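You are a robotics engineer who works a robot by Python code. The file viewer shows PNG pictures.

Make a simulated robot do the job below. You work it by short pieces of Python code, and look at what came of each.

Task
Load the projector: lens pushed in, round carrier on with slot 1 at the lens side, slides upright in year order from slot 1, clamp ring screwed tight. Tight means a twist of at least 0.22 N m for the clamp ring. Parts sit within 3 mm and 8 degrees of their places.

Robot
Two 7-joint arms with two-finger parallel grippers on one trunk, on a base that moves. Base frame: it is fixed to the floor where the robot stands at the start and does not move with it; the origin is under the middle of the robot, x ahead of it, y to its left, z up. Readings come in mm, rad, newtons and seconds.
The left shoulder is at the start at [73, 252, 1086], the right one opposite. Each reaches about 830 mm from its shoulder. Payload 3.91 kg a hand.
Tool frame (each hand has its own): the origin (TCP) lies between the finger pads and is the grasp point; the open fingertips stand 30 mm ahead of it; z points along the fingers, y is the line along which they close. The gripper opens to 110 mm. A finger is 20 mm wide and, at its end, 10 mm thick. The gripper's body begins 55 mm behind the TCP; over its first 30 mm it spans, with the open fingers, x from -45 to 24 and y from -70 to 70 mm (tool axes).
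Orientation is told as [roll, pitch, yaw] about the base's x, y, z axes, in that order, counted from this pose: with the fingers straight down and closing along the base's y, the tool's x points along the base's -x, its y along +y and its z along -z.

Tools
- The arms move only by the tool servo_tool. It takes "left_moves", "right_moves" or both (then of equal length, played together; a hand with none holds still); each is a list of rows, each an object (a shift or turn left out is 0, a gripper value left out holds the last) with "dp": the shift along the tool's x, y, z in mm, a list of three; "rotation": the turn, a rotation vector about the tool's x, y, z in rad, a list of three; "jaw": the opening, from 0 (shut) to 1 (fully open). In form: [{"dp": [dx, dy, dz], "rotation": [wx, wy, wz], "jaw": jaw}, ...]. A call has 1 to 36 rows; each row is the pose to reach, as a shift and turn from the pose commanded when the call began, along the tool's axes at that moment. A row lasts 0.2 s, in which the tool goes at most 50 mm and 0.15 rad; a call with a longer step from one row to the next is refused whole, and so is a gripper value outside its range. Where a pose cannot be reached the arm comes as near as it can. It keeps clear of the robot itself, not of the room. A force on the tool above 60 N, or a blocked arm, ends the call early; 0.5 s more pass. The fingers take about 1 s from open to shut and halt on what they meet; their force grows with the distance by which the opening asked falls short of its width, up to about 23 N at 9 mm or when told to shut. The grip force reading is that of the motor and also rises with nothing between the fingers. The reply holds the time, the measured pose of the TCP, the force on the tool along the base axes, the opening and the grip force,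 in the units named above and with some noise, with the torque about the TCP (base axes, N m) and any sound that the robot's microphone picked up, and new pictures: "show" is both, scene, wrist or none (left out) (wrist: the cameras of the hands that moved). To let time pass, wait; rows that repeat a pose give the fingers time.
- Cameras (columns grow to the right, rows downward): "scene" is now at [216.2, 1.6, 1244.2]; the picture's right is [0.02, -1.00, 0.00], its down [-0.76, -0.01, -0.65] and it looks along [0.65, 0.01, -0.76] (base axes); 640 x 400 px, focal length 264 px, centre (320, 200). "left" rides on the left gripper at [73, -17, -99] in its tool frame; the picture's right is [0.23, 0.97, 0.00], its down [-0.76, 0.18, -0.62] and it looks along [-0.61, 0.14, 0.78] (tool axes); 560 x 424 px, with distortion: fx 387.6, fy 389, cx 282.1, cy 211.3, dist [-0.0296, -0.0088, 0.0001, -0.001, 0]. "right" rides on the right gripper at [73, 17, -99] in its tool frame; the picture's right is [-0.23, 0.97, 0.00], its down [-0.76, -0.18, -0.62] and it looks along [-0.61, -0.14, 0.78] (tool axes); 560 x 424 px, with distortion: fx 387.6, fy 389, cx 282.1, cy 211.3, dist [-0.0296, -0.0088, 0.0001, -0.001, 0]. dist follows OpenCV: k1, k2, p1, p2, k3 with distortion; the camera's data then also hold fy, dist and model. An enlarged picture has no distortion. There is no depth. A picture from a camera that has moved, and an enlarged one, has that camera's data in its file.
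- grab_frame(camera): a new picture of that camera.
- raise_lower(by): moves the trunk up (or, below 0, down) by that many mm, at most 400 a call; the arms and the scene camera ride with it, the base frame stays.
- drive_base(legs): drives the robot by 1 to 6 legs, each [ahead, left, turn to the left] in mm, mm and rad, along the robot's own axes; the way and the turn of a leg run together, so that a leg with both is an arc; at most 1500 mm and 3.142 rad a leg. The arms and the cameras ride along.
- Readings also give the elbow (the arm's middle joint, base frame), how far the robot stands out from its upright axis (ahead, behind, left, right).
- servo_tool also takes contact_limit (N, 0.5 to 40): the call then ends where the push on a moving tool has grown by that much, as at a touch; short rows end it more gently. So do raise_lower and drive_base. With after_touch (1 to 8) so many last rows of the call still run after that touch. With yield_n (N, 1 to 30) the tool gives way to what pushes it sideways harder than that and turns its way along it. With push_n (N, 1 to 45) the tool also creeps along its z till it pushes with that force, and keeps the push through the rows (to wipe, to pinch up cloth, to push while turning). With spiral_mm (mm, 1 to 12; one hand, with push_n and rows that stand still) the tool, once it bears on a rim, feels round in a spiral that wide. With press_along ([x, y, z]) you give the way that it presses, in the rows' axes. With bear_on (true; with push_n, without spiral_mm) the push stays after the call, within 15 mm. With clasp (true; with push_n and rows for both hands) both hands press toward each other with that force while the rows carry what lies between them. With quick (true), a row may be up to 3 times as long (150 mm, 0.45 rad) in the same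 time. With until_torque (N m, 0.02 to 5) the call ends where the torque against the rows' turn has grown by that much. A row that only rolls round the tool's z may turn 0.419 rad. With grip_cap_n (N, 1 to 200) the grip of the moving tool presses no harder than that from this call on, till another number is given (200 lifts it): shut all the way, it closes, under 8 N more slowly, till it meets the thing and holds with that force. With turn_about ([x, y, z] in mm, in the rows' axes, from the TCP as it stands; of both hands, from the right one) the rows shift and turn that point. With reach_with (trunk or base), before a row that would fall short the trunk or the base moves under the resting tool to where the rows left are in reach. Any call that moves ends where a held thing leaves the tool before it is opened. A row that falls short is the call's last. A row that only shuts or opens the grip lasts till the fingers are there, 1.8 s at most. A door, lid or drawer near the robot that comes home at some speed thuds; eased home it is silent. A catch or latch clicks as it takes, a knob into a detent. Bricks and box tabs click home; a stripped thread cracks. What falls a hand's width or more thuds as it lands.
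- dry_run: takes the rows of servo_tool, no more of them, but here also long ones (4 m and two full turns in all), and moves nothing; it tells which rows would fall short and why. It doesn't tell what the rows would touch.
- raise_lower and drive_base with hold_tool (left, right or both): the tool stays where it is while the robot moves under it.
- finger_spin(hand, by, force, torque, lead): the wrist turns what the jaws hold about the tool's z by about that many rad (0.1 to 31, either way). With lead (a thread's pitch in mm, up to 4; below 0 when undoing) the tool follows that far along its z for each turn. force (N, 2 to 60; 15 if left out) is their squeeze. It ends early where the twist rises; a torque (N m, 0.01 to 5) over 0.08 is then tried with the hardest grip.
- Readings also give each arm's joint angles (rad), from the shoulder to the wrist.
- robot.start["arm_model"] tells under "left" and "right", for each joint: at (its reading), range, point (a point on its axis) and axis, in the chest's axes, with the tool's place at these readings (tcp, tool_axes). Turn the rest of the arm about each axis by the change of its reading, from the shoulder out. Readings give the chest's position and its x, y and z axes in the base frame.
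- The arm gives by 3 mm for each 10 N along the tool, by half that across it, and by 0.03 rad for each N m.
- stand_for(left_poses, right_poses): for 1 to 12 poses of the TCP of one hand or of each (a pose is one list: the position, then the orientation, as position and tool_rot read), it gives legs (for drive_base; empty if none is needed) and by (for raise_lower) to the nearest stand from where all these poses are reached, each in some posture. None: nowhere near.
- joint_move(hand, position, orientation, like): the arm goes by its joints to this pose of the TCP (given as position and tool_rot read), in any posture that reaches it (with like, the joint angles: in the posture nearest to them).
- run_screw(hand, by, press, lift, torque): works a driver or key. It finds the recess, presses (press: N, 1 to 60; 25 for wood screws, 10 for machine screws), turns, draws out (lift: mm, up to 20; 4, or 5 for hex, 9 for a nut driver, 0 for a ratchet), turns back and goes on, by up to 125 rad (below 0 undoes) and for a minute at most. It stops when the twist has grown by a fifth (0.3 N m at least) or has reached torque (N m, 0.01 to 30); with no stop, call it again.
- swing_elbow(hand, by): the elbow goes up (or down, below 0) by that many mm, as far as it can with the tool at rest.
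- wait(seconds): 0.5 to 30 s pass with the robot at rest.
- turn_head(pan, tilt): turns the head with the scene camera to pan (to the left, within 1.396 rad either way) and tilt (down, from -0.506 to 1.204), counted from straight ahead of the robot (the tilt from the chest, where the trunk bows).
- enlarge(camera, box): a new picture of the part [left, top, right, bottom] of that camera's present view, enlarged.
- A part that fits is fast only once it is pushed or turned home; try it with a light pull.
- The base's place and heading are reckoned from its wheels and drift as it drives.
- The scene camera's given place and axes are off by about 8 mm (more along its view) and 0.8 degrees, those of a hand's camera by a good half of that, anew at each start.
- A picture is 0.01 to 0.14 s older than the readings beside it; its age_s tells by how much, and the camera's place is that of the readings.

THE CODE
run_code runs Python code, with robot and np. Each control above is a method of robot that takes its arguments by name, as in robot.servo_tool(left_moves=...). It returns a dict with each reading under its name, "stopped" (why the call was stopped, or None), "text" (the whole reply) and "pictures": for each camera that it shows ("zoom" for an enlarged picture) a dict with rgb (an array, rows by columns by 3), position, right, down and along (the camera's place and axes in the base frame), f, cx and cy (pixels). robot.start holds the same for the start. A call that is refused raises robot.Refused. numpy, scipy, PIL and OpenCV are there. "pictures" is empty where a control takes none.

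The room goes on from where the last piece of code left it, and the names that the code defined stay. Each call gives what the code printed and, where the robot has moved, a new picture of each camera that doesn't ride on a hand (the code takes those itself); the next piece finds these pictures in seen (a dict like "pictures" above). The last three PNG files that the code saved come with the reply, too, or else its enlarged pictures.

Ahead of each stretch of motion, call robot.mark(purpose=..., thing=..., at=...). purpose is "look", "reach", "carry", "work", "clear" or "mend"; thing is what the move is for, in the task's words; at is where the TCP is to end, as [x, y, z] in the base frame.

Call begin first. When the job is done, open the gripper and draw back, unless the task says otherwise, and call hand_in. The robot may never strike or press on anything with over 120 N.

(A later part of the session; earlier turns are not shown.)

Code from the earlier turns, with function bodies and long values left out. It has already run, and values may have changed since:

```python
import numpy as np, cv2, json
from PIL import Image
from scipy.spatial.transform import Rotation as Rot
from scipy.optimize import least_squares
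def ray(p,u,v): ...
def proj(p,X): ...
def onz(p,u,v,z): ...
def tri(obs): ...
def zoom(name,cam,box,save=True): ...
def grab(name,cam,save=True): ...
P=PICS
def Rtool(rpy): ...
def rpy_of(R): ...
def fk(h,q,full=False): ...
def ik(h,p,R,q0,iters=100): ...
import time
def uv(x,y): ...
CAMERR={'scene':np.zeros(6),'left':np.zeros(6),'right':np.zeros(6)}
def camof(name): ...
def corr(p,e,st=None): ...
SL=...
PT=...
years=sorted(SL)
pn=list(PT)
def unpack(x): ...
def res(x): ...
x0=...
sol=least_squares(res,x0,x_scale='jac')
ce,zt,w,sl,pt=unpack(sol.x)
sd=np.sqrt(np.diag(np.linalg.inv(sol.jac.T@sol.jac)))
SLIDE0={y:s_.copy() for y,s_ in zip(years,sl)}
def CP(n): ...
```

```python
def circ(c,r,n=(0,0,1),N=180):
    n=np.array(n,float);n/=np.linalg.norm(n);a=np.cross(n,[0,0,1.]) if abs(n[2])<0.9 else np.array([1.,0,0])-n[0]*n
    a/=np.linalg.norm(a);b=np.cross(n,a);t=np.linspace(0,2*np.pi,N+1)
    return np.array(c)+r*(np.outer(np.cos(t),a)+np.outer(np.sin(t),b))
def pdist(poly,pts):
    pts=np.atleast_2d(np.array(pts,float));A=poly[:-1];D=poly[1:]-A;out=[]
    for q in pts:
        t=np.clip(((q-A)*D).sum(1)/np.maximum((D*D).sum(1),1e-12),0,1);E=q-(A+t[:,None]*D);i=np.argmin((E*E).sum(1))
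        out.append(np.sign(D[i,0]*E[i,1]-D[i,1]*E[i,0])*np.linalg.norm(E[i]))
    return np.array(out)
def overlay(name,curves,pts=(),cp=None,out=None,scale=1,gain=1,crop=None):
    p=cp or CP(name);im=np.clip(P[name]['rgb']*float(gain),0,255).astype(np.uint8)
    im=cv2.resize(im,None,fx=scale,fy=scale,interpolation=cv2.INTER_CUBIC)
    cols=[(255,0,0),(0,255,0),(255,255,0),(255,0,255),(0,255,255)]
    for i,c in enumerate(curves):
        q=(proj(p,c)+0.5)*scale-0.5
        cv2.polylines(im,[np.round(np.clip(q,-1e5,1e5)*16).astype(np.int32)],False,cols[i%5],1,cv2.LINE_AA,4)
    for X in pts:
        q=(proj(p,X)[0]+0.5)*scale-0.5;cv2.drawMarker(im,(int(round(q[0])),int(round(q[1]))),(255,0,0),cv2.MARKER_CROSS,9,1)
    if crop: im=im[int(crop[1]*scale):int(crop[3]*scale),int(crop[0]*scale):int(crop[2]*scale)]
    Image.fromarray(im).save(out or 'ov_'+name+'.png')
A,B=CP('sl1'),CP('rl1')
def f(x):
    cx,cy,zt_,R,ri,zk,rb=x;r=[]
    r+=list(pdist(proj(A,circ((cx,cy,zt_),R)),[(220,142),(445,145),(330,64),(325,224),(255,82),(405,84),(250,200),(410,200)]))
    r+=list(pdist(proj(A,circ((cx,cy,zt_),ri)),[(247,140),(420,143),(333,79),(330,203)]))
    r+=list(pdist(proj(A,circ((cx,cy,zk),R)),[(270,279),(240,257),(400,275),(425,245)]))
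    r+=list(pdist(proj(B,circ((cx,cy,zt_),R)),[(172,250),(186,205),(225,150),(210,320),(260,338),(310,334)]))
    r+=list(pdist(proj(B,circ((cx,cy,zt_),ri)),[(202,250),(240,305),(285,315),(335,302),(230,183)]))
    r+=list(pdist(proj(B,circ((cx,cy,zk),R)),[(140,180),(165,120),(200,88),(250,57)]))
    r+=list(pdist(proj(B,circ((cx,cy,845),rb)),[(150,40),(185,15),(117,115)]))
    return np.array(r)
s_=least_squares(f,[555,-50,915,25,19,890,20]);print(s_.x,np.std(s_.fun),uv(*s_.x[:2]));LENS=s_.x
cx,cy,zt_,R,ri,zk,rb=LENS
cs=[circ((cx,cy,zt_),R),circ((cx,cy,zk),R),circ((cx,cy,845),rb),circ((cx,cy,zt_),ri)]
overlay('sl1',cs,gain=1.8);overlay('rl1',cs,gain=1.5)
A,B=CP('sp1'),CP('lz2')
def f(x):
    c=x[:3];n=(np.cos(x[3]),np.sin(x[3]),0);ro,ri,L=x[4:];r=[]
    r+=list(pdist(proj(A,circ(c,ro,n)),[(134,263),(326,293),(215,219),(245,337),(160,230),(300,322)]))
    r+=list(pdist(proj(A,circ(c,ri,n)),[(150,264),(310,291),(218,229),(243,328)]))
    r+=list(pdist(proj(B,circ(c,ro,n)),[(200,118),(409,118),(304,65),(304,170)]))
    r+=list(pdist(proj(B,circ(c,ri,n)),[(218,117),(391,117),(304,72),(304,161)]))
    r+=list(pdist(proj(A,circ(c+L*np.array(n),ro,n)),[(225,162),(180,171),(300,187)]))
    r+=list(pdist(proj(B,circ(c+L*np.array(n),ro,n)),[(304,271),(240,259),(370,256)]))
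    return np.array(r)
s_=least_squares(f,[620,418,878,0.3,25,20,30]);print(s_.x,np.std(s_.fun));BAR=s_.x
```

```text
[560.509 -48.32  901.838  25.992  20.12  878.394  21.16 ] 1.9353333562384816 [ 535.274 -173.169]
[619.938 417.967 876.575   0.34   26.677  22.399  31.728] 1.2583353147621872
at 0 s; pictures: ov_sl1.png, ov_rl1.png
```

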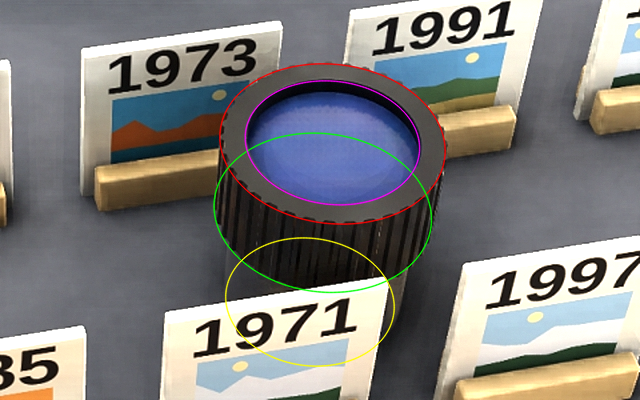

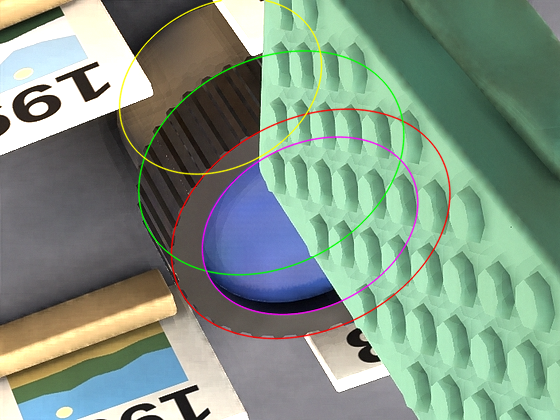

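```python
from scipy.spatial.transform import Slerp
LAST=dict(robot.start)
def meas(h,r=None):
    r=r or LAST;return np.array(r[h+'_position'],float),Rtool(r[h+'_tool_rot'])
CMD={h:meas(h) for h in('left','right')};JAW={'left':1.0,'right':1.0}
def rows_of(start,poses):
    p0,Ra=start;out=[]
    for ps in poses:
        d=dict(dp=[float(x) for x in Ra.T@(ps[0]-p0)],rotation=[float(x) for x in Rot.from_matrix(Ra.T@ps[1]).as_rotvec()])
        if len(ps)>2 and ps[2] is not None:d['jaw']=float(np.clip(ps[2],0,1))
        out.append(d)
    return out
def interp(a,b,t):
    rv=Rot.from_matrix(a[1].T@b[1]).as_rotvec()
    return (a[0]+(b[0]-a[0])*t,a[1]@Rot.from_rotvec(rv*t).as_matrix(),a[2]+(b[2]-a[2])*t)
def plan(start,wps,v=45,w=0.135,blend=40,v0=10,v1=6,acc=12,n=None):
    """start=(p,R,jaw); wps list of (p,R,jaw[,blend[,vmax of the leg before]]) -> poses, one per row"""
    K=[start]
    for x in wps:K.append((np.array(x[0],float),x[1],x[2] if len(x)>2 and x[2] is not None else K[-1][2]))
    bl=[0]+[x[3] if len(x)>3 and x[3] is not None else blend for x in wps];bl[-1]=0
    vm=[x[4] if len(x)>4 else v for x in wps]
    def ln(a,b):return max(np.linalg.norm(a[0]-b[0]),np.linalg.norm(Rot.from_matrix(a[1].T@b[1]).as_rotvec())*v/w,1e-6)
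    L=[ln(K[i],K[i+1]) for i in range(len(K)-1)];D=[K[0]];VM=[vm[0]]
    for i in range(len(L)):
        t0=min(bl[i]/L[i],.5);t1=1-min(bl[i+1]/L[i],.5)
        for t in np.linspace(t0,t1,max(2,int(L[i]/4)))[1:]:D.append(interp(K[i],K[i+1],t));VM.append(vm[i])
        if bl[i+1]>0:
            A=interp(K[i],K[i+1],t1);B=interp(K[i+1],K[i+2],min(bl[i+1]/L[i+1],.5))
            for t in np.linspace(0,1,25)[1:]:D.append(interp(interp(A,K[i+1],t),interp(K[i+1],B,t),t));VM.append(vm[i]+(vm[i+1]-vm[i])*t)
    ds=np.array([ln(D[i],D[i+1]) for i in range(len(D)-1)]);vv=np.array(VM,float);vv[0]=min(vv[0],v0);vv[-1]=min(vv[-1],v1)
    for i in range(len(ds)):vv[i+1]=min(vv[i+1],np.sqrt(vv[i]**2+2*acc*ds[i]))
    for i in range(len(ds))[::-1]:vv[i]=min(vv[i],np.sqrt(vv[i+1]**2+2*acc*ds[i]))
    T=np.r_[0,np.cumsum(2*ds/(vv[1:]+vv[:-1]))];N=n or max(1,int(np.ceil(T[-1])));out=[]
    for t in np.arange(1,N+1)/N*T[-1]:
        i=min(np.searchsorted(T,t,'right')-1,len(ds)-1);out.append(interp(D[i],D[i+1],min(1,(t-T[i])/(T[i+1]-T[i]))))
    return out
def cur(h='left'):return (CMD[h][0],CMD[h][1],JAW[h])
def brief(r,h='left'):
    print('t',r['time_s'],'stop',r['stopped'],'pos',r[h+'_position'],'rot',r[h+'_tool_rot'],'F',r[h+'_wrist_force'],'M',r[h+'_moment'],'w',r[h+'_gripper_width'],'g',r[h+'_grasp_force'],'\n  q',r[h+'_joint angles'],'elbow',r[h+'_elbow'],'cmd err',(meas(h,r)[0]-CMD[h][0]).round(1))
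    known=('time_s','left_','right_','trunk travel','robot x','stands out','chest ','head pan')
    ex=[l for l in r['text'].split('\n') if l.strip() and not l.startswith(known)]
    if ex:print('  >>',' | '.join(ex))
def run(poses,h='left',other=None,quiet=False,**kw):
    global LAST
    o='right' if h=='left' else 'left'
    for i in range(0,len(poses),36):
        ch=poses[i:i+36];a={h+'_moves':rows_of(CMD[h],ch)}
        if other is not None:a[o+'_moves']=rows_of(CMD[o],other[i:i+36])
        r=robot.servo_tool(**a,**kw);LAST=r
        free=not(r['stopped'] or any(k in kw for k in('push_n','yield_n')))
        CMD[h]=(ch[-1][0].copy(),ch[-1][1].copy()) if free else meas(h)
        if len(ch[-1])>2 and ch[-1][2] is not None:JAW[h]=ch[-1][2]
        if other is not None:
            c=other[i:i+36][-1];CMD[o]=(c[0].copy(),c[1].copy()) if free else meas(o);JAW[o]=c[2]
        if r['stopped']:break
    if not quiet or r['stopped']:brief(r,h)
    return r
def dry(poses,h='left'):
    r=robot.dry_run(**{h+'_moves':rows_of(CMD[h],poses)});return r
def Rzx(z,x):
    z=np.array(z,float);z/=np.linalg.norm(z);x=np.array(x,float);x=x-z*(x@z);x/=np.linalg.norm(x);return np.array([x,np.cross(z,x),z]).T
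def hv(deg):return np.array([np.cos(np.radians(deg)),np.sin(np.radians(deg)),0])
Z=np.array([0,0,1.])
def track(poses,q0,h='left'):
    q=np.array(q0);out=[]
    for ps in poses:
        q,ok=ik(h,ps[0],ps[1],q);out.append((q,ok))
    return out
h_=hv(3);pa=hv(17.5)
Rg=Rzx(h_-Z,-h_-Z);Ri=Rzx(pa-Z,pa+Z)
C=np.array([560.5,-48.3,893]);Tg=C-21*Rg[:,2]
Ci=BAR[:3]-pa*(48+15);Ti=Ci-21*Ri[:,2]
for sgn in(1,-1):
    Rm=interp((C,Rg,0),(C,Rzx(pa-Z,-pa-Z),0),.5)[1]@Rot.from_rotvec([0,0,sgn*np.pi/2]).as_matrix()
    W=[(Tg+Z*70,Rg),(Tg,Rg),(Tg+Z*90,Rg),((Tg+Ti)/2+Z*100,Rm),(Ti+Z*50,Ri),(Ti,Ri),(Ti+pa*48,Ri)]
    print(sgn,dry(W)['text'])
    pp=plan(cur(),W,blend=0);tr=track(pp,LAST['left_joint angles'])
    for (q,ok),ps in list(zip(tr,pp))[::5]:print(q,ok,ps[0].round(),fk('left',q,True)[2][3].round())
```

```text
1 left hand would fall short: row 5, 6, 7 (row 5: joint 1, 7 at its end (1 is at the shoulder); short by 199.0 mm and 1.344 rad; another posture of the arm reaches the last pose; with reach_with the robot looks for a place from which the rows are in reach)
[ 2.715  0.806 -1.554  1.631 -1.121  1.966 -2.221] True [ 474.  266. 1176.] [ 282.  471. 1230.]
[ 2.597  0.529 -1.651  1.902 -1.534  1.524 -1.748] True [ 511.  103. 1073.] [ 343.  394. 1226.]
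[ 2.407  0.036 -1.9    1.753 -2.113  1.392 -1.247] True [546. -49. 941.] [ 397.  236. 1175.]
[ 2.547  0.168 -1.876  1.849 -1.986  1.385 -1.612] True [546.  -6. 998.] [ 380.  279. 1219.]
[ 2.674  0.398 -2.028  2.042 -1.982  1.29  -2.287] True [546.  93. 999.] [ 350.  356. 1245.]
[ 2.966  0.492 -2.431  2.17  -2.004  0.998 -2.913] True [546. 191. 995.] [ 290.  392. 1300.]
[ 2.967  0.481 -2.566  2.329 -2.383  1.034 -3.002] False [546. 290. 969.] [ 292.  391. 1298.]
[ 2.967  0.271 -2.566  2.513 -2.539  1.155 -3.002] False [546. 388. 943.] [ 307.  325. 1315.]
-1 left hand would fall short: row 5, 6, 7 (row 5: joint 7 at its end (1 is at the shoulder); short by 92.0 mm and 1.868 rad; another posture of the arm reaches the last pose; with reach_with the robot looks for a place from which the rows are in reach)
[ 2.715  0.806 -1.554  1.632 -1.122  1.965 -2.22 ] True [ 474.  266. 1176.] [ 282.  471. 1230.]
[ 2.594  0.519 -1.655  1.904 -1.547  1.518 -1.736] True [ 512.   99. 1071.] [ 345.  391. 1226.]
[ 2.394  0.032 -1.913  1.751 -2.128  1.386 -1.235] True [546. -49. 932.] [ 398.  234. 1170.]
[ 2.472  0.186 -1.804  1.861 -2.062  1.467 -1.015] True [546.  -6. 998.] [ 388.  285. 1198.]
[ 2.405  0.45  -1.744  2.044 -2.147  1.542 -0.441] True [546.  84. 999.] [ 376.  370. 1172.]
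[ 2.322  0.72  -1.653  2.155 -2.188  1.567  0.054] True [ 546.  173. 1000.] [ 340.  449. 1141.]
[ 2.187  0.983 -1.587  2.222 -2.305  1.506  0.556] True [546. 263. 976.] [ 284.  512. 1102.]
[ 2.058  1.212 -1.515  2.196 -2.35   1.368  1.039] True [546. 352. 953.] [ 220.  553. 1080.]
[ 1.926  1.232 -1.543  1.996 -2.435  1.149  1.281] True [580. 405. 891.] [ 212.  556. 1061.]
at 0 s; pictures: scene
```

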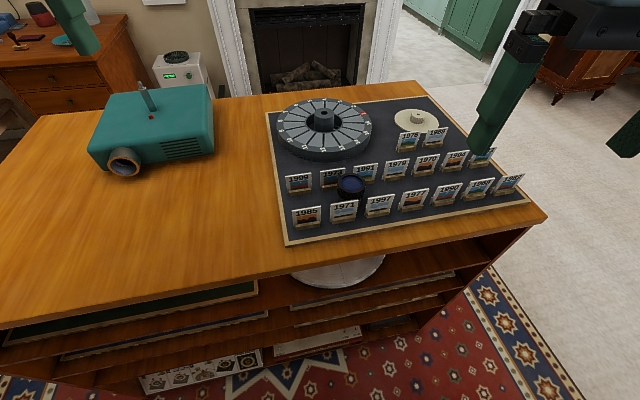

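```python
def rows_of(start,poses):
    p0,Ra=start[:2];out=[];prev=np.zeros(3)
    for ps in poses:
        rv=Rot.from_matrix(Ra.T@ps[1]).as_rotvec();n=np.linalg.norm(rv)
        if n>1e-6:
            alt=rv*(1-2*np.pi/n)
            if np.linalg.norm(alt-prev)<np.linalg.norm(rv-prev):rv=alt
        prev=rv
        d=dict(dp=[float(x) for x in Ra.T@(ps[0]-p0)],rotation=[float(x) for x in rv])
        if len(ps)>2 and ps[2] is not None:d['jaw']=float(np.clip(ps[2],0,1))
        out.append(d)
    return out
pp=plan(cur(),W,blend=0,n=36)
r=dry(pp);print(r['text']);print({k:v for k,v in r.items() if k not in('text','pictures')})
```

```text
every row is in reach
{'stopped': None, 'every row is in reach': ''}
at 0 s; pictures: scene
```

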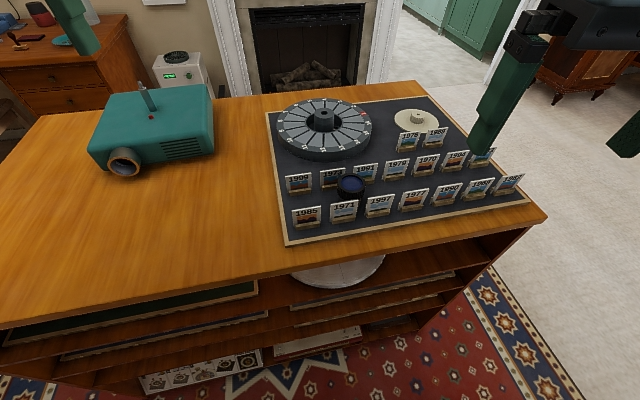

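```python
h_=hv(5);Rg=Rzx(h_-Z,-h_-Z)
Tg=C-21*Rg[:,2];pre=Tg-65*Rg[:,2]
pp=plan(cur(),[(pre+np.array([-5,40,35]),Rg,0.75,60),(pre,Rg,0.75)])
pr=plan(cur('right'),[(CMD['right'][0]+np.array([0,-110,0]),CMD['right'][1],1.0)],v=25)
pr=pr+[pr[-1]]*(len(pp)-len(pr))
print(len(pp),pre)
print(robot.dry_run(left_moves=rows_of(CMD['left'],pp),right_moves=rows_of(CMD['right'],pr))['text'])
robot.mark(purpose='reach',thing='lens',at=[float(x) for x in Tg])
r=run(pp,other=pr)
grab('l1','left');grab('r1','right');grab('s1','scene',False)
```

```text
12 [499.92  -53.6   953.811]
every row is in reach
t 3.2 stop None pos [499.7, -53.6, 952.9] rot [-0.002, -0.785, 0.087] F [0.5, 0.2, -0.7] M [-0.05, 0.01, 0.01] w 83.3 g 0.0 
  q [2.436, 0.012, -1.855, 1.862, -2.068, 1.506, -1.133] elbow [390.5, 223.9, 1186.2] cmd err [-0.2  0.  -0.9]
  >> left joints allow a turn about the tool's z of: [1.92, -4.538] | right joints allow a turn about the tool's z of: [1.92, -4.014]
at 3 s; pictures: scene, l1.png, r1.png
```

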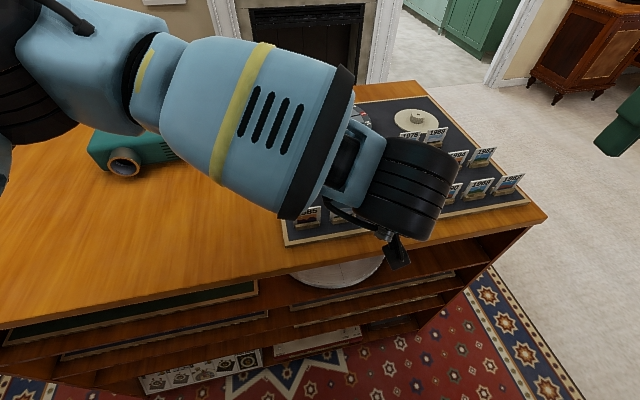

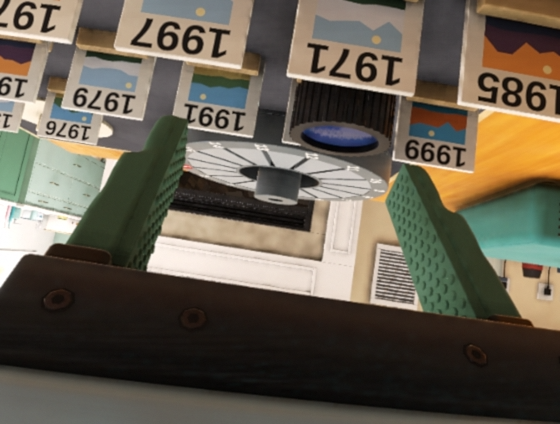

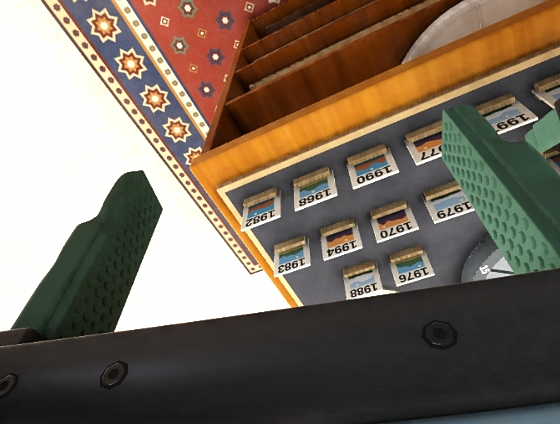

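```python
zoom('l1a','left',[270,40,490,205]);zoom('l1b','left',[30,20,270,200]);zoom('l1c','left',[180,110,400,230])
```

```text
at 3 s; pictures: l1a.png, l1b.png, l1c.png
```

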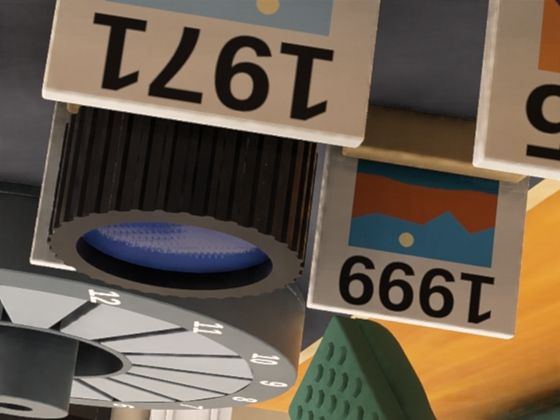

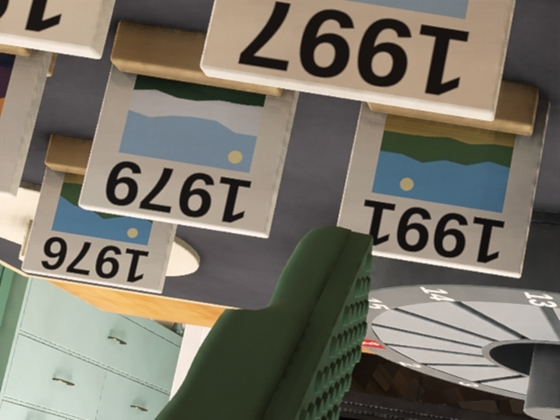

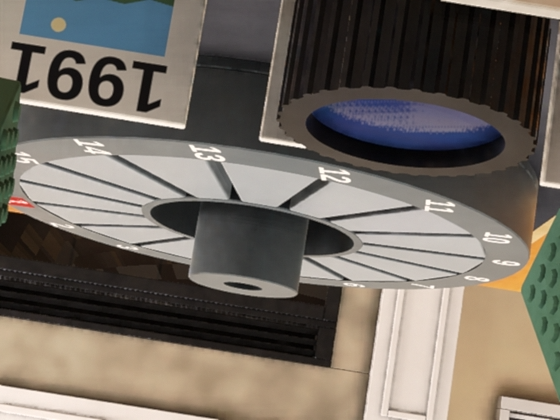

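```python
zoom('r1a','right',[230,140,450,305]);zoom('s1a','scene',[450,135,540,200]);zoom('s1b','scene',[385,100,455,145])
```

```text
at 3 s; pictures: r1a.png, s1a.png, s1b.png
```

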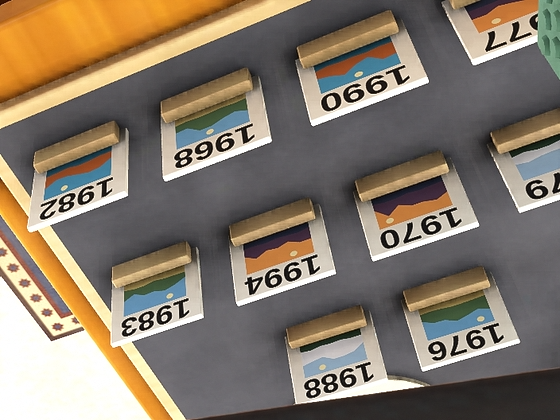

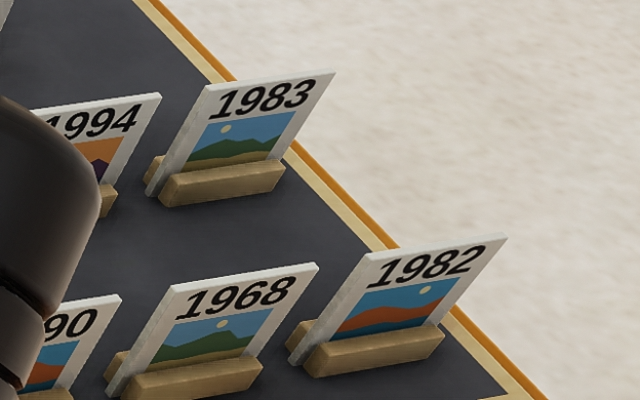

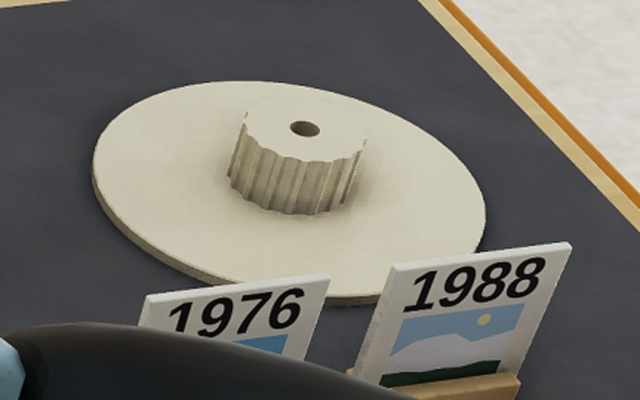

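```python
zoom('l1f','left',[120,105,240,225]);zoom('l1g','left',[360,155,480,275])
def toolcam(h,p,r=None):
    t,R=meas(h,r);return R.T@(p['position']-t),R.T@np.array([p['right'],p['down'],p['along']]).T
print(toolcam('left',P['l1f']))
t,R=meas('left');w=LAST['left_gripper_width']
def fing(s,w,t,R):return t+np.array([[10,s*w/2,-20],[10,s*w/2,30],[-10,s*w/2,30],[-10,s*w/2,-20]])@R.T
for n in('l1f','l1g'):overlay(n,[fing(1,w,t,R),fing(-1,w,t,R)],cp=P[n],gain=1.5)
```

```text
(array([ 73.111, -16.038, -99.739]), array([[ 0.228, -0.762, -0.607],
       [ 0.974,  0.177,  0.143],
       [-0.002, -0.624,  0.782]]))
at 3 s; pictures: l1g.png, ov_l1f.png, ov_l1g.png
```

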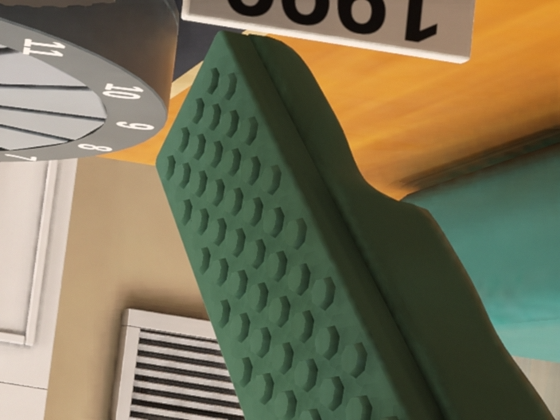

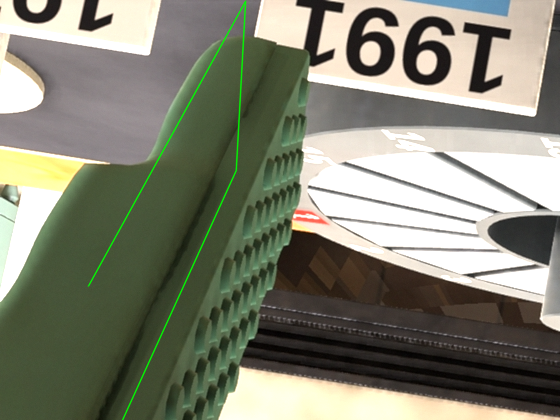

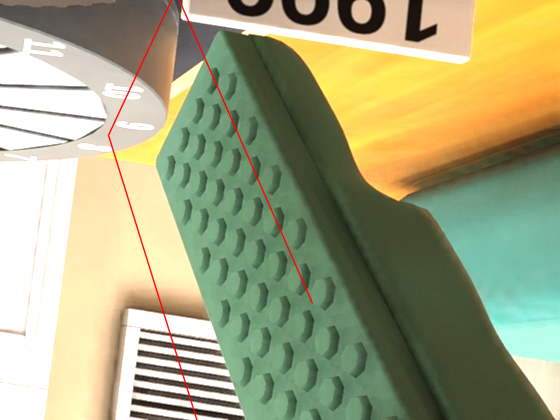

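```python
for i in range(6):
    r=robot.grab_frame(camera='left');p=r['pictures']['left']
    print(r.get('time_s'),r.get('left_position'),r.get('left_tool_rot'),p['position'],p['along'],r.get('left_gripper_width'))
print(r['text'])
for n in ('l1','l1a','l1b','l1c','l1f','l1g','l0','lz1','lz2','lc'):print(n,P[n]['position'],np.array(P[n]['along'])*1000,np.array(P[n]['right'])*1000)
```

```text
None None None [379.3 -80.  971.8] [ 0.966  0.227 -0.124] None
None None None [379.3 -80.  971.8] [ 0.966  0.227 -0.124] None
None None None [379.3 -80.  971.8] [ 0.966  0.227 -0.124] None
None None None [379.3 -80.  971.8] [ 0.966  0.227 -0.124] None
None None None [379.3 -80.  971.8] [ 0.966  0.227 -0.124] None
None None None [379.3 -80.  971.8] [ 0.966  0.227 -0.124] None
taken
l1 [379.3 -80.  971.8] [ 966.   226.5 -124.4] [-244.9  956.1 -161.1]
l1a [379.3 -80.  971.8] [ 966.   226.5 -124.4] [-244.9  956.1 -161.1]
l1b [379.3 -80.  971.8] [ 966.   226.5 -124.4] [-244.9  956.1 -161.1]
l1c [379.3 -80.  971.8] [ 966.   226.5 -124.4] [-244.9  956.1 -161.1]
l1f [379.3 -80.  971.8] [ 966.   226.5 -124.4] [-244.9  956.1 -161.1]
l1g [379.3 -80.  971.8] [ 966.   226.5 -124.4] [-244.9  956.1 -161.1]
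l0 [ 397.1  263.4 1284.1] [ 608.1  142.7 -780.9] [-227.6  973.7    0.7]
lz1 [ 397.1  263.4 1284.1] [ 608.1  142.7 -780.9] [-227.6  973.7    0.7]
lz2 [ 397.1  263.4 1284.1] [ 608.1  142.7 -780.9] [-227.6  973.7    0.7]
lc [ 397.1  263.4 1284.1] [ 608.1  142.7 -780.9] [-227.6  973.7    0.7]
at 3 s; pictures: none, as the robot has not moved
```

```python
import scipy.linalg
class BA:
    def __init__(s):s.v={};s.pr={};s.T={}
    def add(s,n,x,sig=1e3,mean=None):
        x=np.atleast_1d(np.array(x,float));s.v[n]=x.copy();s.pr[n]=(x.copy() if mean is None else np.atleast_1d(np.array(mean,float)),np.broadcast_to(np.array(sig,float),x.shape).copy())
    def term(s,key,deps,fn):s.T[key]=(list(dict.fromkeys(deps)),fn)
    def solve(s,it=6,fixed=(),show=3.0):
        names=[n for n in s.v if n not in fixed];off={};k=0
        for n in names:off[n]=k;k+=len(s.v[n])
        for _ in range(it):
            H=np.zeros((k,k));g=np.zeros(k);s.res={}
            for n in names:
                m,sg=s.pr[n];i=np.arange(off[n],off[n]+len(m));H[i,i]+=1/sg**2;g[i]+=(s.v[n]-m)/sg**2
            for key,(deps,fn) in s.T.items():
                r0=np.atleast_1d(fn(s.v));s.res[key]=r0;J=[];idx=[]
                for n in deps:
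                    if n in fixed:continue
                    for j in range(len(s.v[n])):
                        o=s.v[n][j];s.v[n][j]=o+1e-5;J.append((np.atleast_1d(fn(s.v))-r0)/1e-5);s.v[n][j]=o;idx.append(off[n]+j)
                if not idx:continue
                J=np.array(J).T;w=1/np.maximum(1,np.abs(r0)/2.5);idx=np.array(idx)
                H[np.ix_(idx,idx)]+=(J.T*w)@J;g[idx]+=(J.T*w)@r0
            d=np.sqrt(np.diag(H));Cv=np.linalg.inv(H/np.outer(d,d))/np.outer(d,d);dx=-Cv@g
            for n in names:s.v[n]=s.v[n]+dx[off[n]:off[n]+len(s.v[n])]
            if np.abs(dx/np.sqrt(np.diag(Cv))).max()<0.03:break
        s.sd={n:np.sqrt(np.diag(Cv))[off[n]:off[n]+len(s.v[n])] for n in names};s.C=Cv;s.off=off
        al=np.concatenate(list(s.res.values()));print('rms',np.sqrt(np.mean(al**2)).round(2),'n',len(al))
        for key,r0 in s.res.items():
            if np.abs(r0).max()>show:print('  big',key,r0.round(1))
    def show(s,*ns):
        for n in ns:print(n,np.array2string(s.v[n],precision=4 if n[:3] in('cam','st:') else 3),'+-',np.array2string(s.sd.get(n,np.zeros(1)),precision=4 if n[:3] in('cam','st:') else 2))
ba=BA()
ba.add('cam:scene',CAMERR['scene'],[5,5,8,.009,.009,.009],np.zeros(6))
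for c in('left','right'):ba.add('cam:'+c,CAMERR[c],[3,3,4.5,.005,.005,.005],np.zeros(6))
STAND=0;ba.add('st:0',[0,0,0],1e-6)
def grp(n):
    p=P[n];g='pn:%s:%d:%s'%(camof(n),p.get('stand',0),'_'.join('%.1f'%x for x in p['position']))
    if g not in ba.v:ba.add(g,np.zeros(6),[.25,.25,.25,.0007,.0007,.0007])
    return g
def pdeps(n):return ['cam:'+camof(n),grp(n),'st:%d'%P[n].get('stand',0)]
def CPv(n,v,d=None):
    d=d or pdeps(n);return corr(P[n],v[d[0]]+v[d[1]],v[d[2]])
def CP(n):return CPv(n,ba.v)
def obs_pt(key,n,px,deps,X,sig=1.5):
    d=pdeps(n);px=np.array(px,float);ba.term((key,n),d+deps,lambda v:(proj(CPv(n,v,d),X(v))-px).ravel()/sig)
def obs_cv(key,n,px,deps,X,sig=1.5):
    d=pdeps(n);ba.term((key,n),d+deps,lambda v:pdist(proj(CPv(n,v,d),X(v)),px)/sig)
ba.add('slz',[897,50],[30,.3])
for y in years:ba.add('sl%d'%y,SLIDE0[y],[50,50,.05])
def slc(v,y,s):
    sx,sy,a=v['sl%d'%y];zt,w=v['slz'];return np.array([sx-s*w/2*np.sin(a),sy+s*w/2*np.cos(a),zt])
def obs_sl(n,d,sig=2):
    for y,(L_,R_) in d.items():
        for s,px in((1,L_),(-1,R_)):
            if px:obs_pt((y,s),n,px,['sl%d'%y,'slz'],lambda v,y=y,s=s:slc(v,y,s),sig)
for y in years:
    for n,s,u,v_ in SL[y]:obs_sl(n,{y:((u,v_),None) if s==1 else (None,(u,v_))})
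for k,X in zip(pn,pt):
    ba.add('p:'+k,X)
    if k!='mouth':
        for n,u,v_ in PT[k]:obs_pt(k,n,(u,v_),['p:'+k],lambda v,k=k:v['p:'+k],2)
ba.term('ventlevel',['p:v1','p:v3'],lambda v:(v['p:v1'][2]-v['p:v3'][2])/.5)
obs_sl('l1a',{1971:((362,147),(42,97)),1999:((515,337),(307,307)),1985:(None,(473,166)),1973:(None,(31,264))},2.5)
obs_sl('l1b',{1997:((495,121),(200,75)),1979:((269,238),(79,208)),1991:((521,278),None),1976:((163,293),(22,270)),1977:((99,59),None)},2.5)
obs_sl('r1a',{1982:((128,194),(28,232)),1968:((272,141),(163,181)),1990:((429,82),(311,126)),1983:((204,316),(112,347)),1994:((336,270),(236,306)),1970:((479,224),(373,261)),1976:((521,342),(421,372)),1977:(None,(473,66)),1979:(None,(520,212))})
obs_sl('s1a',{1983:((204,85),(333,72)),1982:((366,253),(504,233)),1968:((171,285),(315,262))})
# lens and barrel
ba.add('lens',LENS[:6]);ba.add('bar',BAR)
lt=lambda v:circ(v['lens'][:3],v['lens'][3]);li=lambda v:circ(v['lens'][:3],v['lens'][4]);lk=lambda v:circ(v['lens'][[0,1,5]],v['lens'][3])
obs_cv('lt','sl1',[(220,142),(445,145),(330,64),(325,224),(255,82),(405,84),(250,200),(410,200)],['lens'],lt,3)
obs_cv('li','sl1',[(247,140),(420,143),(333,79),(330,203)],['lens'],li,2)
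obs_cv('lt','rl1',[(172,250),(186,205),(225,150),(210,320),(260,338),(310,334)],['lens'],lt,3)
obs_cv('li','rl1',[(202,250),(240,305),(285,315),(335,302),(230,183)],['lens'],li,2)
obs_cv('lk','rl1',[(140,180),(165,120),(200,88),(250,57)],['lens'],lk,3)
obs_cv('lt','l1a',[(48,243),(303,268),(170,213),(175,297),(100,211),(240,295)],['lens'],lt,3)
obs_cv('li','l1a',[(77,241),(272,266),(175,221),(175,287)],['lens'],li,2)
bn=lambda v:np.array([np.cos(v['bar'][3]),np.sin(v['bar'][3]),0])
bo=lambda v:circ(v['bar'][:3],v['bar'][4],bn(v));bi=lambda v:circ(v['bar'][:3],v['bar'][5],bn(v));bb=lambda v:circ(v['bar'][:3]+v['bar'][6]*bn(v),v['bar'][4],bn(v))
obs_cv('bo','sp1',[(134,263),(326,293),(215,219),(245,337),(160,230),(300,322)],['bar'],bo,2)
obs_cv('bi','sp1',[(150,264),(310,291),(218,229),(243,328)],['bar'],bi,2)
obs_cv('bb','sp1',[(225,162),(180,171),(300,187)],['bar'],bb,2)
obs_cv('bo','lz2',[(200,118),(409,118),(304,65),(304,170)],['bar'],bo,2)
obs_cv('bi','lz2',[(218,117),(391,117),(304,72),(304,161)],['bar'],bi,2)
obs_cv('bb','lz2',[(304,271),(240,259),(370,256)],['bar'],bb,2)
ba.term('baraxis',['bar','p:v1','p:v3'],lambda v:(bn(v)@(v['p:v1']-v['p:v3']))/.3)
# fingers in the tool frame
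ang=np.radians(13.2);al=np.array([-0.6075,0.1425,0.7814]);rt=np.array([np.sin(ang),np.cos(ang),0]);al-=rt*(al@rt);al/=np.linalg.norm(al)
MOUNT=dict(position=np.array([73.2,-16.7,-99.4]),right=rt,down=np.cross(al,rt),along=al)
def TC(n,v=None):
    q=dict(P[n]);q.update(MOUNT);return corr(q,(v or ba.v)['cam:left'])
def obs_tool(key,n,px,deps,X,sig=2,curve=False):
    px=np.array(px,float)
    ba.term((key,n),['cam:left']+deps,(lambda v:pdist(proj(TC(n,v),X(v)),px)/sig) if curve else (lambda v:(proj(TC(n,v),X(v))-px).ravel()/sig))
ba.add('fing',[10,30,0,10],[.7,.5,1,1]);ba.add('w1',[83.3],.3);ba.add('w0',[110.1],.3)
def fp(v,w,s,xs,z=None):
    a,zt,dw,a2=v['fing'];return np.array([xs*(a if z is None else a2),s*(v[w][0]/2+dw),zt if z is None else z])
for n,w,s,xs,px,sg in [('l1g','w1',1,1,(218,32),4),('l1g','w1',1,-1,(155,162),4),('l1f','w1',-1,1,(309,50),4),('l0','w0',-1,1,(150,110),1.2),('l0','w0',1,1,(436,170),1.2),('l0','w0',1,-1,(415,203),1.2)]:
    obs_tool(('tip',s,xs),n,px,['fing',w],lambda v,w=w,s=s,xs=xs:fp(v,w,s,xs),sg)
for n,s,xs,px in[('l1g',1,-1,[(195,265),(250,415)]),('l1g',1,1,[(318,232),(415,412)]),('l1f',-1,-1,[(265,315),(230,410)])]:
    obs_tool(('edge',s,xs),n,px,['fing','w1'],lambda v,s=s,xs=xs:np.array([fp(v,'w1',s,xs),fp(v,'w1',s,xs,-30)]),5,True)
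t=time.time();ba.solve();print(time.time()-t)
ba.show('cam:scene','cam:left','cam:right','slz','lens','bar','fing','p:key')
for y in years:print(y,ba.v['sl%d'%y],uv(*ba.v['sl%d'%y][:2]))
```

```text
rms 4.24 n 287
  big ('lt', 'sl1') [-3.4 -0.5 -1.4 -1.2 -2.6  0.1 -0.6 -2.7]
  big ('li', 'sl1') [-6.8 -1.3 -1.5 -3.4]
  big ('lt', 'l1a') [-10.7  34.7   0.3   7.8  -7.4  18.7]
  big ('li', 'l1a') [-15.3  51.3   8.   14.6]
4.044311046600342
cam:scene [-5.8745  0.1191 -5.0362  0.0064  0.0122  0.0015] +- [1.3548 1.7423 1.6356 0.0032 0.0025 0.0023]
cam:left [-5.0612 -3.6495 -1.2639 -0.0018 -0.0032  0.0086] +- [0.4608 0.5656 1.3721 0.0024 0.0028 0.0018]
cam:right [ 2.6002 -4.0813  2.0719  0.0063 -0.003  -0.0044] +- [1.5307 1.7168 1.6062 0.0035 0.0031 0.0027]
slz [900.478  49.789] +- [0.62 0.2 ]
lens [548.396 -47.256 910.451  26.686  21.378 888.854] +- [1.47 0.55 0.74 0.23 0.21 1.1 ]
bar [618.179 413.929 877.439   0.293  26.561  22.338  31.365] +- [2.01 1.93 2.97 0.02 0.27 0.28 0.56]
fing [ 9.214 30.04  -0.448 10.024] +- [0.23 0.49 0.46 0.43]
p:key [744.126 393.223 918.322] +- [3.65 2.54 3.3 ]
1968 [ 571.419 -297.929    0.213] [ 489.754 -418.834]
1970 [ 638.364 -213.28     0.217] [ 574.025 -351.414]
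1971 [511.556 -35.56    0.21 ] [ 490.446 -149.724]
1973 [593.772 -16.33    0.222] [ 574.881 -149.481]
1976 [ 721.44  -194.658    0.21 ] [ 659.161 -351.957]
1977 [ 541.103 -166.128    0.233] [ 489.864 -283.592]
1979 [ 623.225 -147.637    0.225] [ 574.041 -284.048]
1982 [ 585.987 -363.357    0.211] [ 489.23  -485.862]
1983 [ 667.894 -344.413    0.19 ] [ 573.3   -485.829]
1985 [496.583  29.996   0.23 ] [490.603 -82.48 ]
1988 [ 736.54  -260.558    0.217] [ 659.05  -419.566]
1990 [ 556.255 -231.795    0.209] [ 489.856 -350.984]
1991 [608.594 -81.972   0.221] [ 574.556 -216.775]
1994 [ 653.61  -279.195    0.216] [ 574.053 -419.069]
1997 [ 526.318 -101.096    0.213] [ 490.087 -216.901]
1999 [578.908  49.033   0.232] [575.101 -82.45 ]
at 3 s; pictures: none, as the robot has not moved
```

```python
cs=[circ(LENS[:3],LENS[3]),circ(LENS[[0,1,5]],LENS[3])]
overlay('l1',cs+[np.array([slc(ba.v,y,1),slc(ba.v,y,-1)]) for y in (1971,1973,1991,1997,1999)],scale=1.5)
zoom('r1b','right',[420,70,560,260])
overlay('r1b',cs,gain=1.3)
```

```text
at 3 s; pictures: ov_l1.png, r1b.png, ov_r1b.png
```

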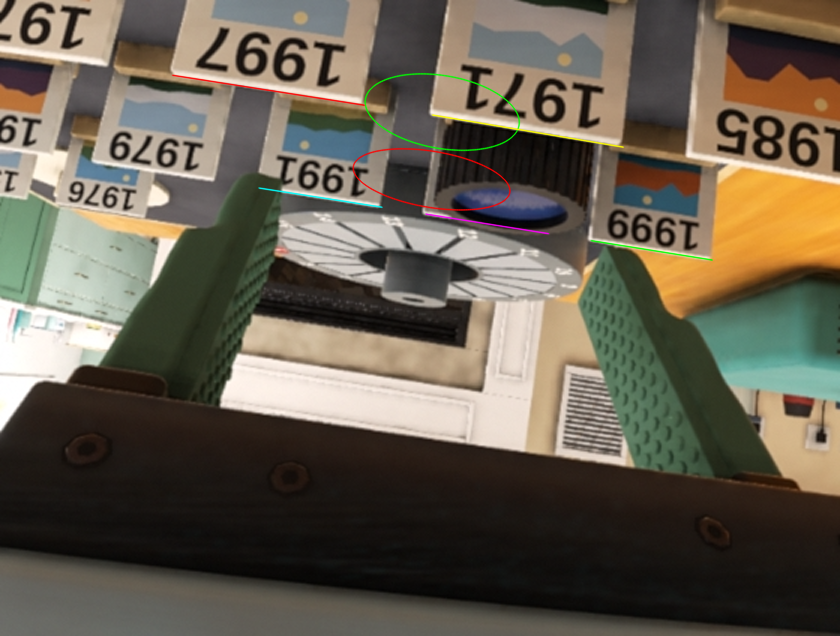

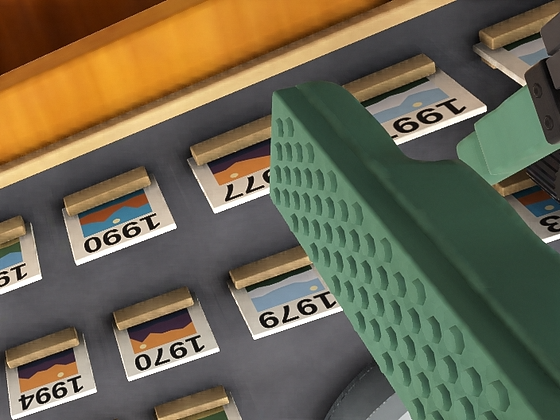

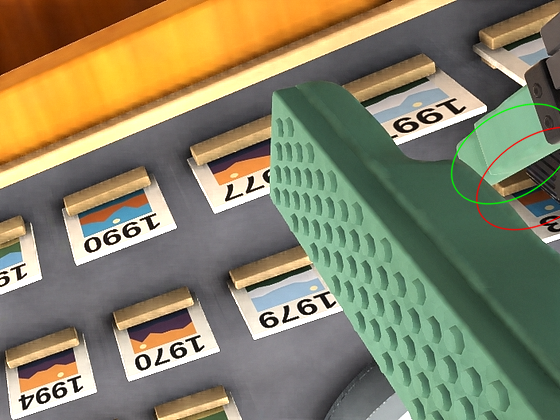

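```python
for k in list(ba.T):
    if k[0] in('lt','li','lk') and k[1] in('sl1','rl1'):del ba.T[k]
ba.add('lens',[552,-25,904,26,20.1,880],[50,50,50,.3,.25,1],[552,-25,904,25.7,19.9,880])
ba.solve();ba.show('cam:scene','cam:left','cam:right','slz','lens','bar','fing','p:key');print(uv(*ba.v['lens'][:2]))
for y in (1971,1973,1997,1991,1982,1983):print(y,ba.v['sl%d'%y],uv(*ba.v['sl%d'%y][:2]))
r=robot.wait(seconds=0.5);LAST=r;brief(r)
zoom('l2a','left',[270,40,490,205]);print(P['l2a']['position'])
L=ba.v['lens'];overlay('l2a',[circ(L[:3],L[3]),circ(L[:3],L[4])],gain=1.5)
```

```text
rms 0.55 n 260
cam:scene [-5.5252 -1.8563 -5.8764  0.0025  0.013  -0.0013] +- [1.3891 1.8285 1.6649 0.0034 0.0025 0.0024]
cam:left [-5.0161 -2.8916 -2.2975  0.0017 -0.0035  0.0065] +- [0.4644 0.5655 1.3743 0.0024 0.0028 0.0018]
cam:right [ 0.1245 -2.2721  4.0188  0.0069 -0.0011 -0.0071] +- [1.5595 1.741  1.6184 0.0035 0.0032 0.0027]
slz [900.08   49.942] +- [0.63 0.2 ]
lens [558.922 -20.48  905.368  25.707  19.892 880.   ] +- [2.72 1.02 1.07 0.27 0.22 1.  ]
bar [617.656 413.932 876.127   0.296  26.653  22.419  31.429] +- [2.03 1.95 3.07 0.02 0.27 0.28 0.56]
fing [ 9.204 29.962 -0.163 10.083] +- [0.23 0.49 0.46 0.42]
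p:key [744.328 393.594 916.564] +- [3.67 2.56 3.38]
[ 539.99  -145.686]
1971 [511.877 -35.835   0.216] [ 490.697 -150.064]
1973 [594.274 -16.752   0.224] [ 575.275 -150.005]
1997 [ 527.302 -101.996    0.213] [ 490.843 -217.999]
1991 [609.569 -82.882   0.222] [ 575.302 -217.881]
1982 [ 588.043 -365.724    0.213] [ 490.701 -488.631]
1983 [ 669.877 -346.263    0.192] [ 574.815 -488.078]
t 3.8 stop None pos [499.7, -53.4, 953.1] rot [-0.002, -0.785, 0.087] F [0.8, 0.4, 0.2] M [-0.02, -0.02, -0.02] w 83.3 g 0.0 
  q [2.436, 0.012, -1.855, 1.861, -2.068, 1.506, -1.134] elbow [390.5, 223.9, 1186.2] cmd err [-0.2  0.2 -0.7]
[379.3 -79.9 972. ]
at 4 s; pictures: scene, l2a.png, ov_l2a.png
```

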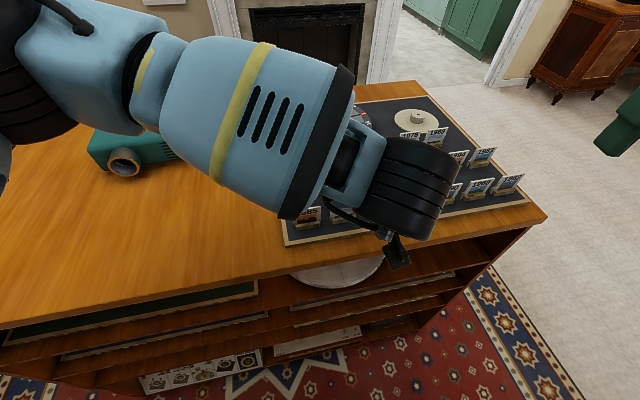

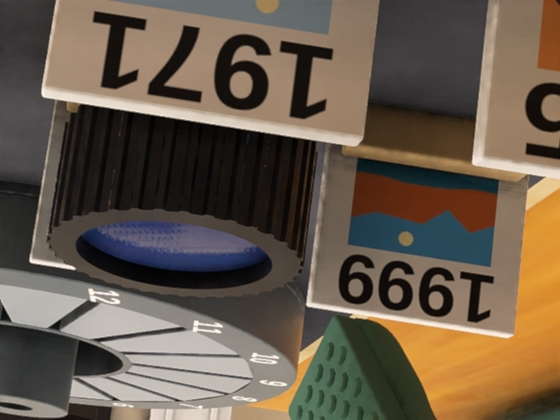

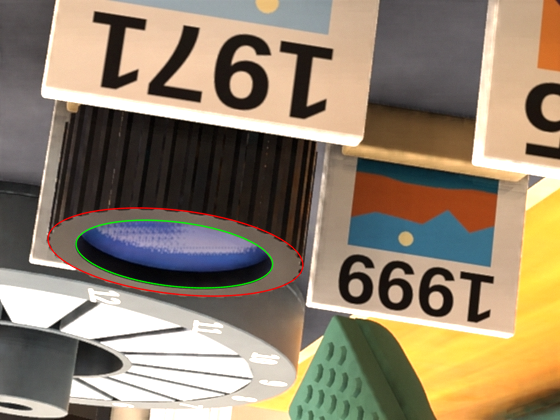

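```python
C=np.array([L[0],L[1],L[2]-9]);Tg=C-21*Rg[:,2];print(Tg)
robot.mark(purpose='reach',thing='lens',at=[float(x) for x in Tg])
pp=plan(cur(),[(Tg-45*Rg[:,2],Rg,0.7,15),(Tg,Rg,0.66)],v=25,acc=8,v0=6,v1=4)
r=run(pp,quiet=True)
if not r['stopped']:
    r=run([(Tg,Rg,0.0)])
grab('l3','left')
```

```text
[544.13  -21.775 911.217]
t 6.4 stop None pos [544.5, -21.1, 911.3] rot [0.002, -0.785, 0.089] F [-0.1, -0.2, 0.0] M [-0.01, -0.03, -0.01] w 51.3 g 22.8 
  q [2.363, 0.089, -1.95, 1.808, -2.18, 1.395, -1.185] elbow [397.8, 252.5, 1158.8] cmd err [0.4 0.7 0.1]
  >> left joints allow a turn about the tool's z of: [2.094, -4.712]
at 6 s; pictures: scene, l3.png
```

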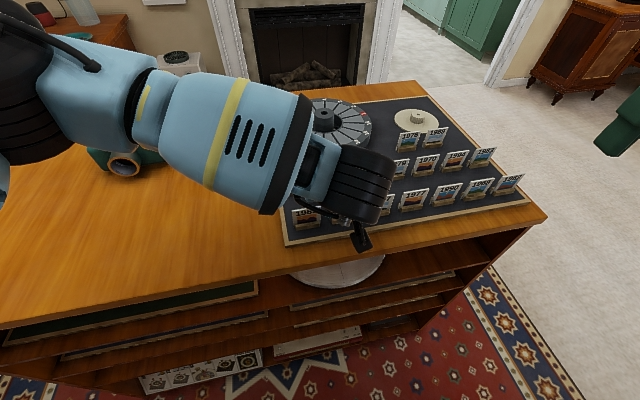

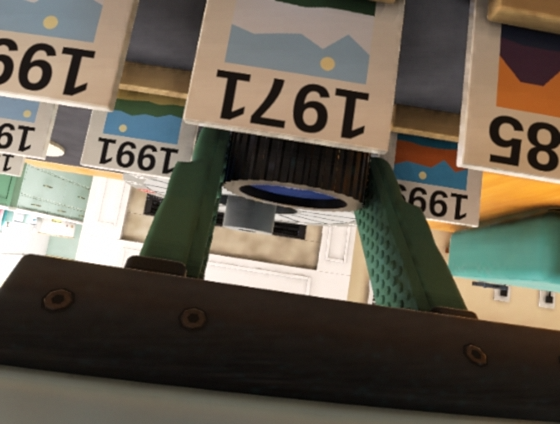

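```python
zoom('l3a','left',[170,70,410,250]);zoom('l3b','left',[60,70,220,190]);zoom('l3c','left',[380,110,540,230])
```

```text
at 6 s; pictures: l3a.png, l3b.png, l3c.png
```

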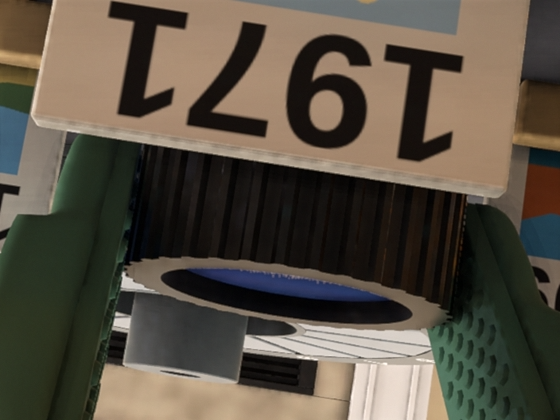

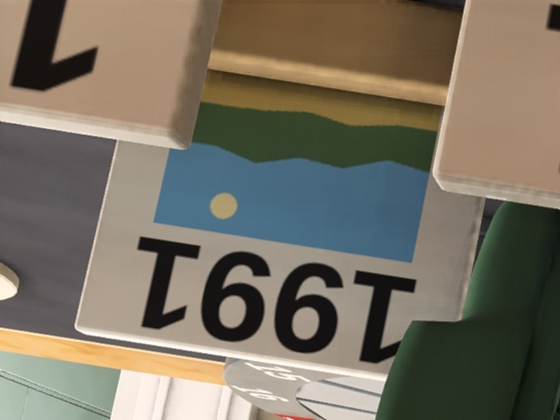

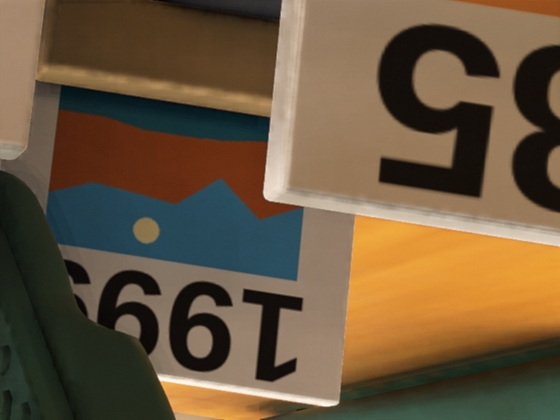

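```python
ba.add('slt',[3.0],.3)
def slf(v,y,s):
    a=v['sl%d'%y][2];return slc(v,y,s)-v['slt'][0]*np.array([np.cos(a),np.sin(a),0])
def obs_slf(n,d,sig=2):
    for y,(L_,R_) in d.items():
        for s,px in((1,L_),(-1,R_)):
            if px:obs_pt((y,s,'f'),n,px,['sl%d'%y,'slz','slt'],lambda v,y=y,s=s:slf(v,y,s),sig)
obs_sl('l3a',{1971:((499,200),(36,126))},3);obs_slf('l3a',{1971:((506,190),(31,114))},3)
obs_sl('l3b',{1997:((189,151),None),1991:(None,(76,331))},3)
obs_sl('l3c',{1985:(None,(262,201)),1999:((338,407),None)},3)
tg,Rgm=meas('left');AX=Rgm.T@(-Z);print(AX)
ba.add('lensT',Rgm.T@(ba.v['lens'][:3]-tg),10)
obs_tool('lto','l3a',[(121,270),(452,316),(290,263),(380,329),(200,258),(400,288)],['lensT','lens'],lambda v:circ(v['lensT'],v['lens'][3],AX),3,True)
obs_tool('lti','l3a',[(163,278),(412,314),(288,275),(288,318)],['lensT','lens'],lambda v:circ(v['lensT'],v['lens'][4],AX),2.5,True)
ba.term('lensTy',['lensT'],lambda v:v['lensT'][1]/.3)
ba.term('lensTz',['lensT','lens'],lambda v,tg=tg,Rgm=Rgm:((tg+Rgm@v['lensT'])-v['lens'][:3])[[0,2]]/[1,.5])
ba.solve();ba.show('cam:scene','cam:left','slz','slt','lens','lensT','bar','fing','p:key')
b=ba.v['bar'];pa=bn(ba.v);Ri=Rzx(pa-Z,pa+Z)
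LT=ba.v['lensT'].copy()
def tcp_for_lens(tip,R):return tip-R@(LT+55*AX)
Ti=tcp_for_lens(b[:3]-pa*22,Ri);print(Ti)
Rm=interp((C,Rg,0),(C,Rzx(pa-Z,-pa-Z),0),.5)[1]@Rot.from_rotvec([0,0,-np.pi/2]).as_matrix()
R1=Rg
W=[(Tg+Z*95,Rg,0,35,30),((Tg+Ti)/2+Z*95,Rm,0,80),(Ti+Z*30-pa*15,Ri,0,30),(Ti,Ri,0,0,20)]
pp=plan(cur(),W,v0=6,v1=4,w=0.145);print(len(pp),dry(pp[:36])['text'])
for ps in pp[::2]:
    tip=ps[0]+ps[1]@(LT+55*AX);print(ps[0].round(),'tip',tip.round(),'cam',(ps[0]+ps[1]@MOUNT['position']).round())
```

```text
[ 0.707 -0.001  0.707]
rms 0.57 n 289
cam:scene [-5.4426 -2.4265 -7.3837  0.0007  0.0132 -0.0003] +- [1.3499 1.792  1.541  0.0033 0.0025 0.0023]
cam:left [-4.9238 -2.382  -3.3722  0.0039 -0.0043  0.0066] +- [0.4217 0.5041 1.2301 0.0019 0.0026 0.0016]
slz [899.402  49.997] +- [0.53 0.19]
slt [2.945] +- [0.27]
lens [557.606 -21.239 905.41   25.77   19.816 880.   ] +- [1.61 0.61 0.65 0.23 0.19 1.  ]
lensT [-5.014  0.023 13.377] +- [0.88 0.25 1.39]
bar [616.137 412.981 877.731   0.295  26.616  22.385  31.323] +- [1.89 1.86 2.95 0.02 0.27 0.28 0.55]
fing [ 9.265 29.911  0.135 10.113] +- [0.23 0.49 0.42 0.42]
p:key [742.763 392.653 917.752] +- [3.56 2.49 3.29]
[536.814 388.843 890.758]
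29 every row is in reach
[544. -22. 923.] tip [557. -21. 862.] cam [424. -49. 941.]
[544. -22. 975.] tip [557. -21. 914.] cam [424. -49. 993.]
[ 544.    4. 1005.] tip [558.  -1. 945.] cam [ 428.  -38. 1026.]
[ 543.   39. 1003.] tip [561.  26. 945.] cam [ 438.  -21. 1031.]
[ 542.   74. 1001.] tip [565.  54. 947.] cam [ 450.   -0. 1040.]
[ 542.  110. 1000.] tip [571.  85. 950.] cam [ 465.   26. 1051.]
[541. 145. 998.] tip [577. 118. 954.] cam [ 480.   58. 1064.]
[540. 180. 994.] tip [582. 154. 957.] cam [ 495.   96. 1075.]
[538. 215. 984.] tip [587. 191. 954.] cam [ 505.  140. 1078.]
[535. 249. 971.] tip [589. 231. 947.] cam [ 512.  187. 1077.]
[531. 284. 958.] tip [590. 274. 939.] cam [ 515.  238. 1073.]
[528. 318. 946.] tip [589. 317. 930.] cam [ 514.  292. 1066.]
[525. 353. 933.] tip [586. 361. 919.] cam [ 508.  346. 1056.]
[525. 383. 917.] tip [583. 400. 904.] cam [ 503.  392. 1040.]
[537. 389. 891.] tip [595. 407. 878.] cam [ 514.  399. 1013.]
at 6 s; pictures: scene
```

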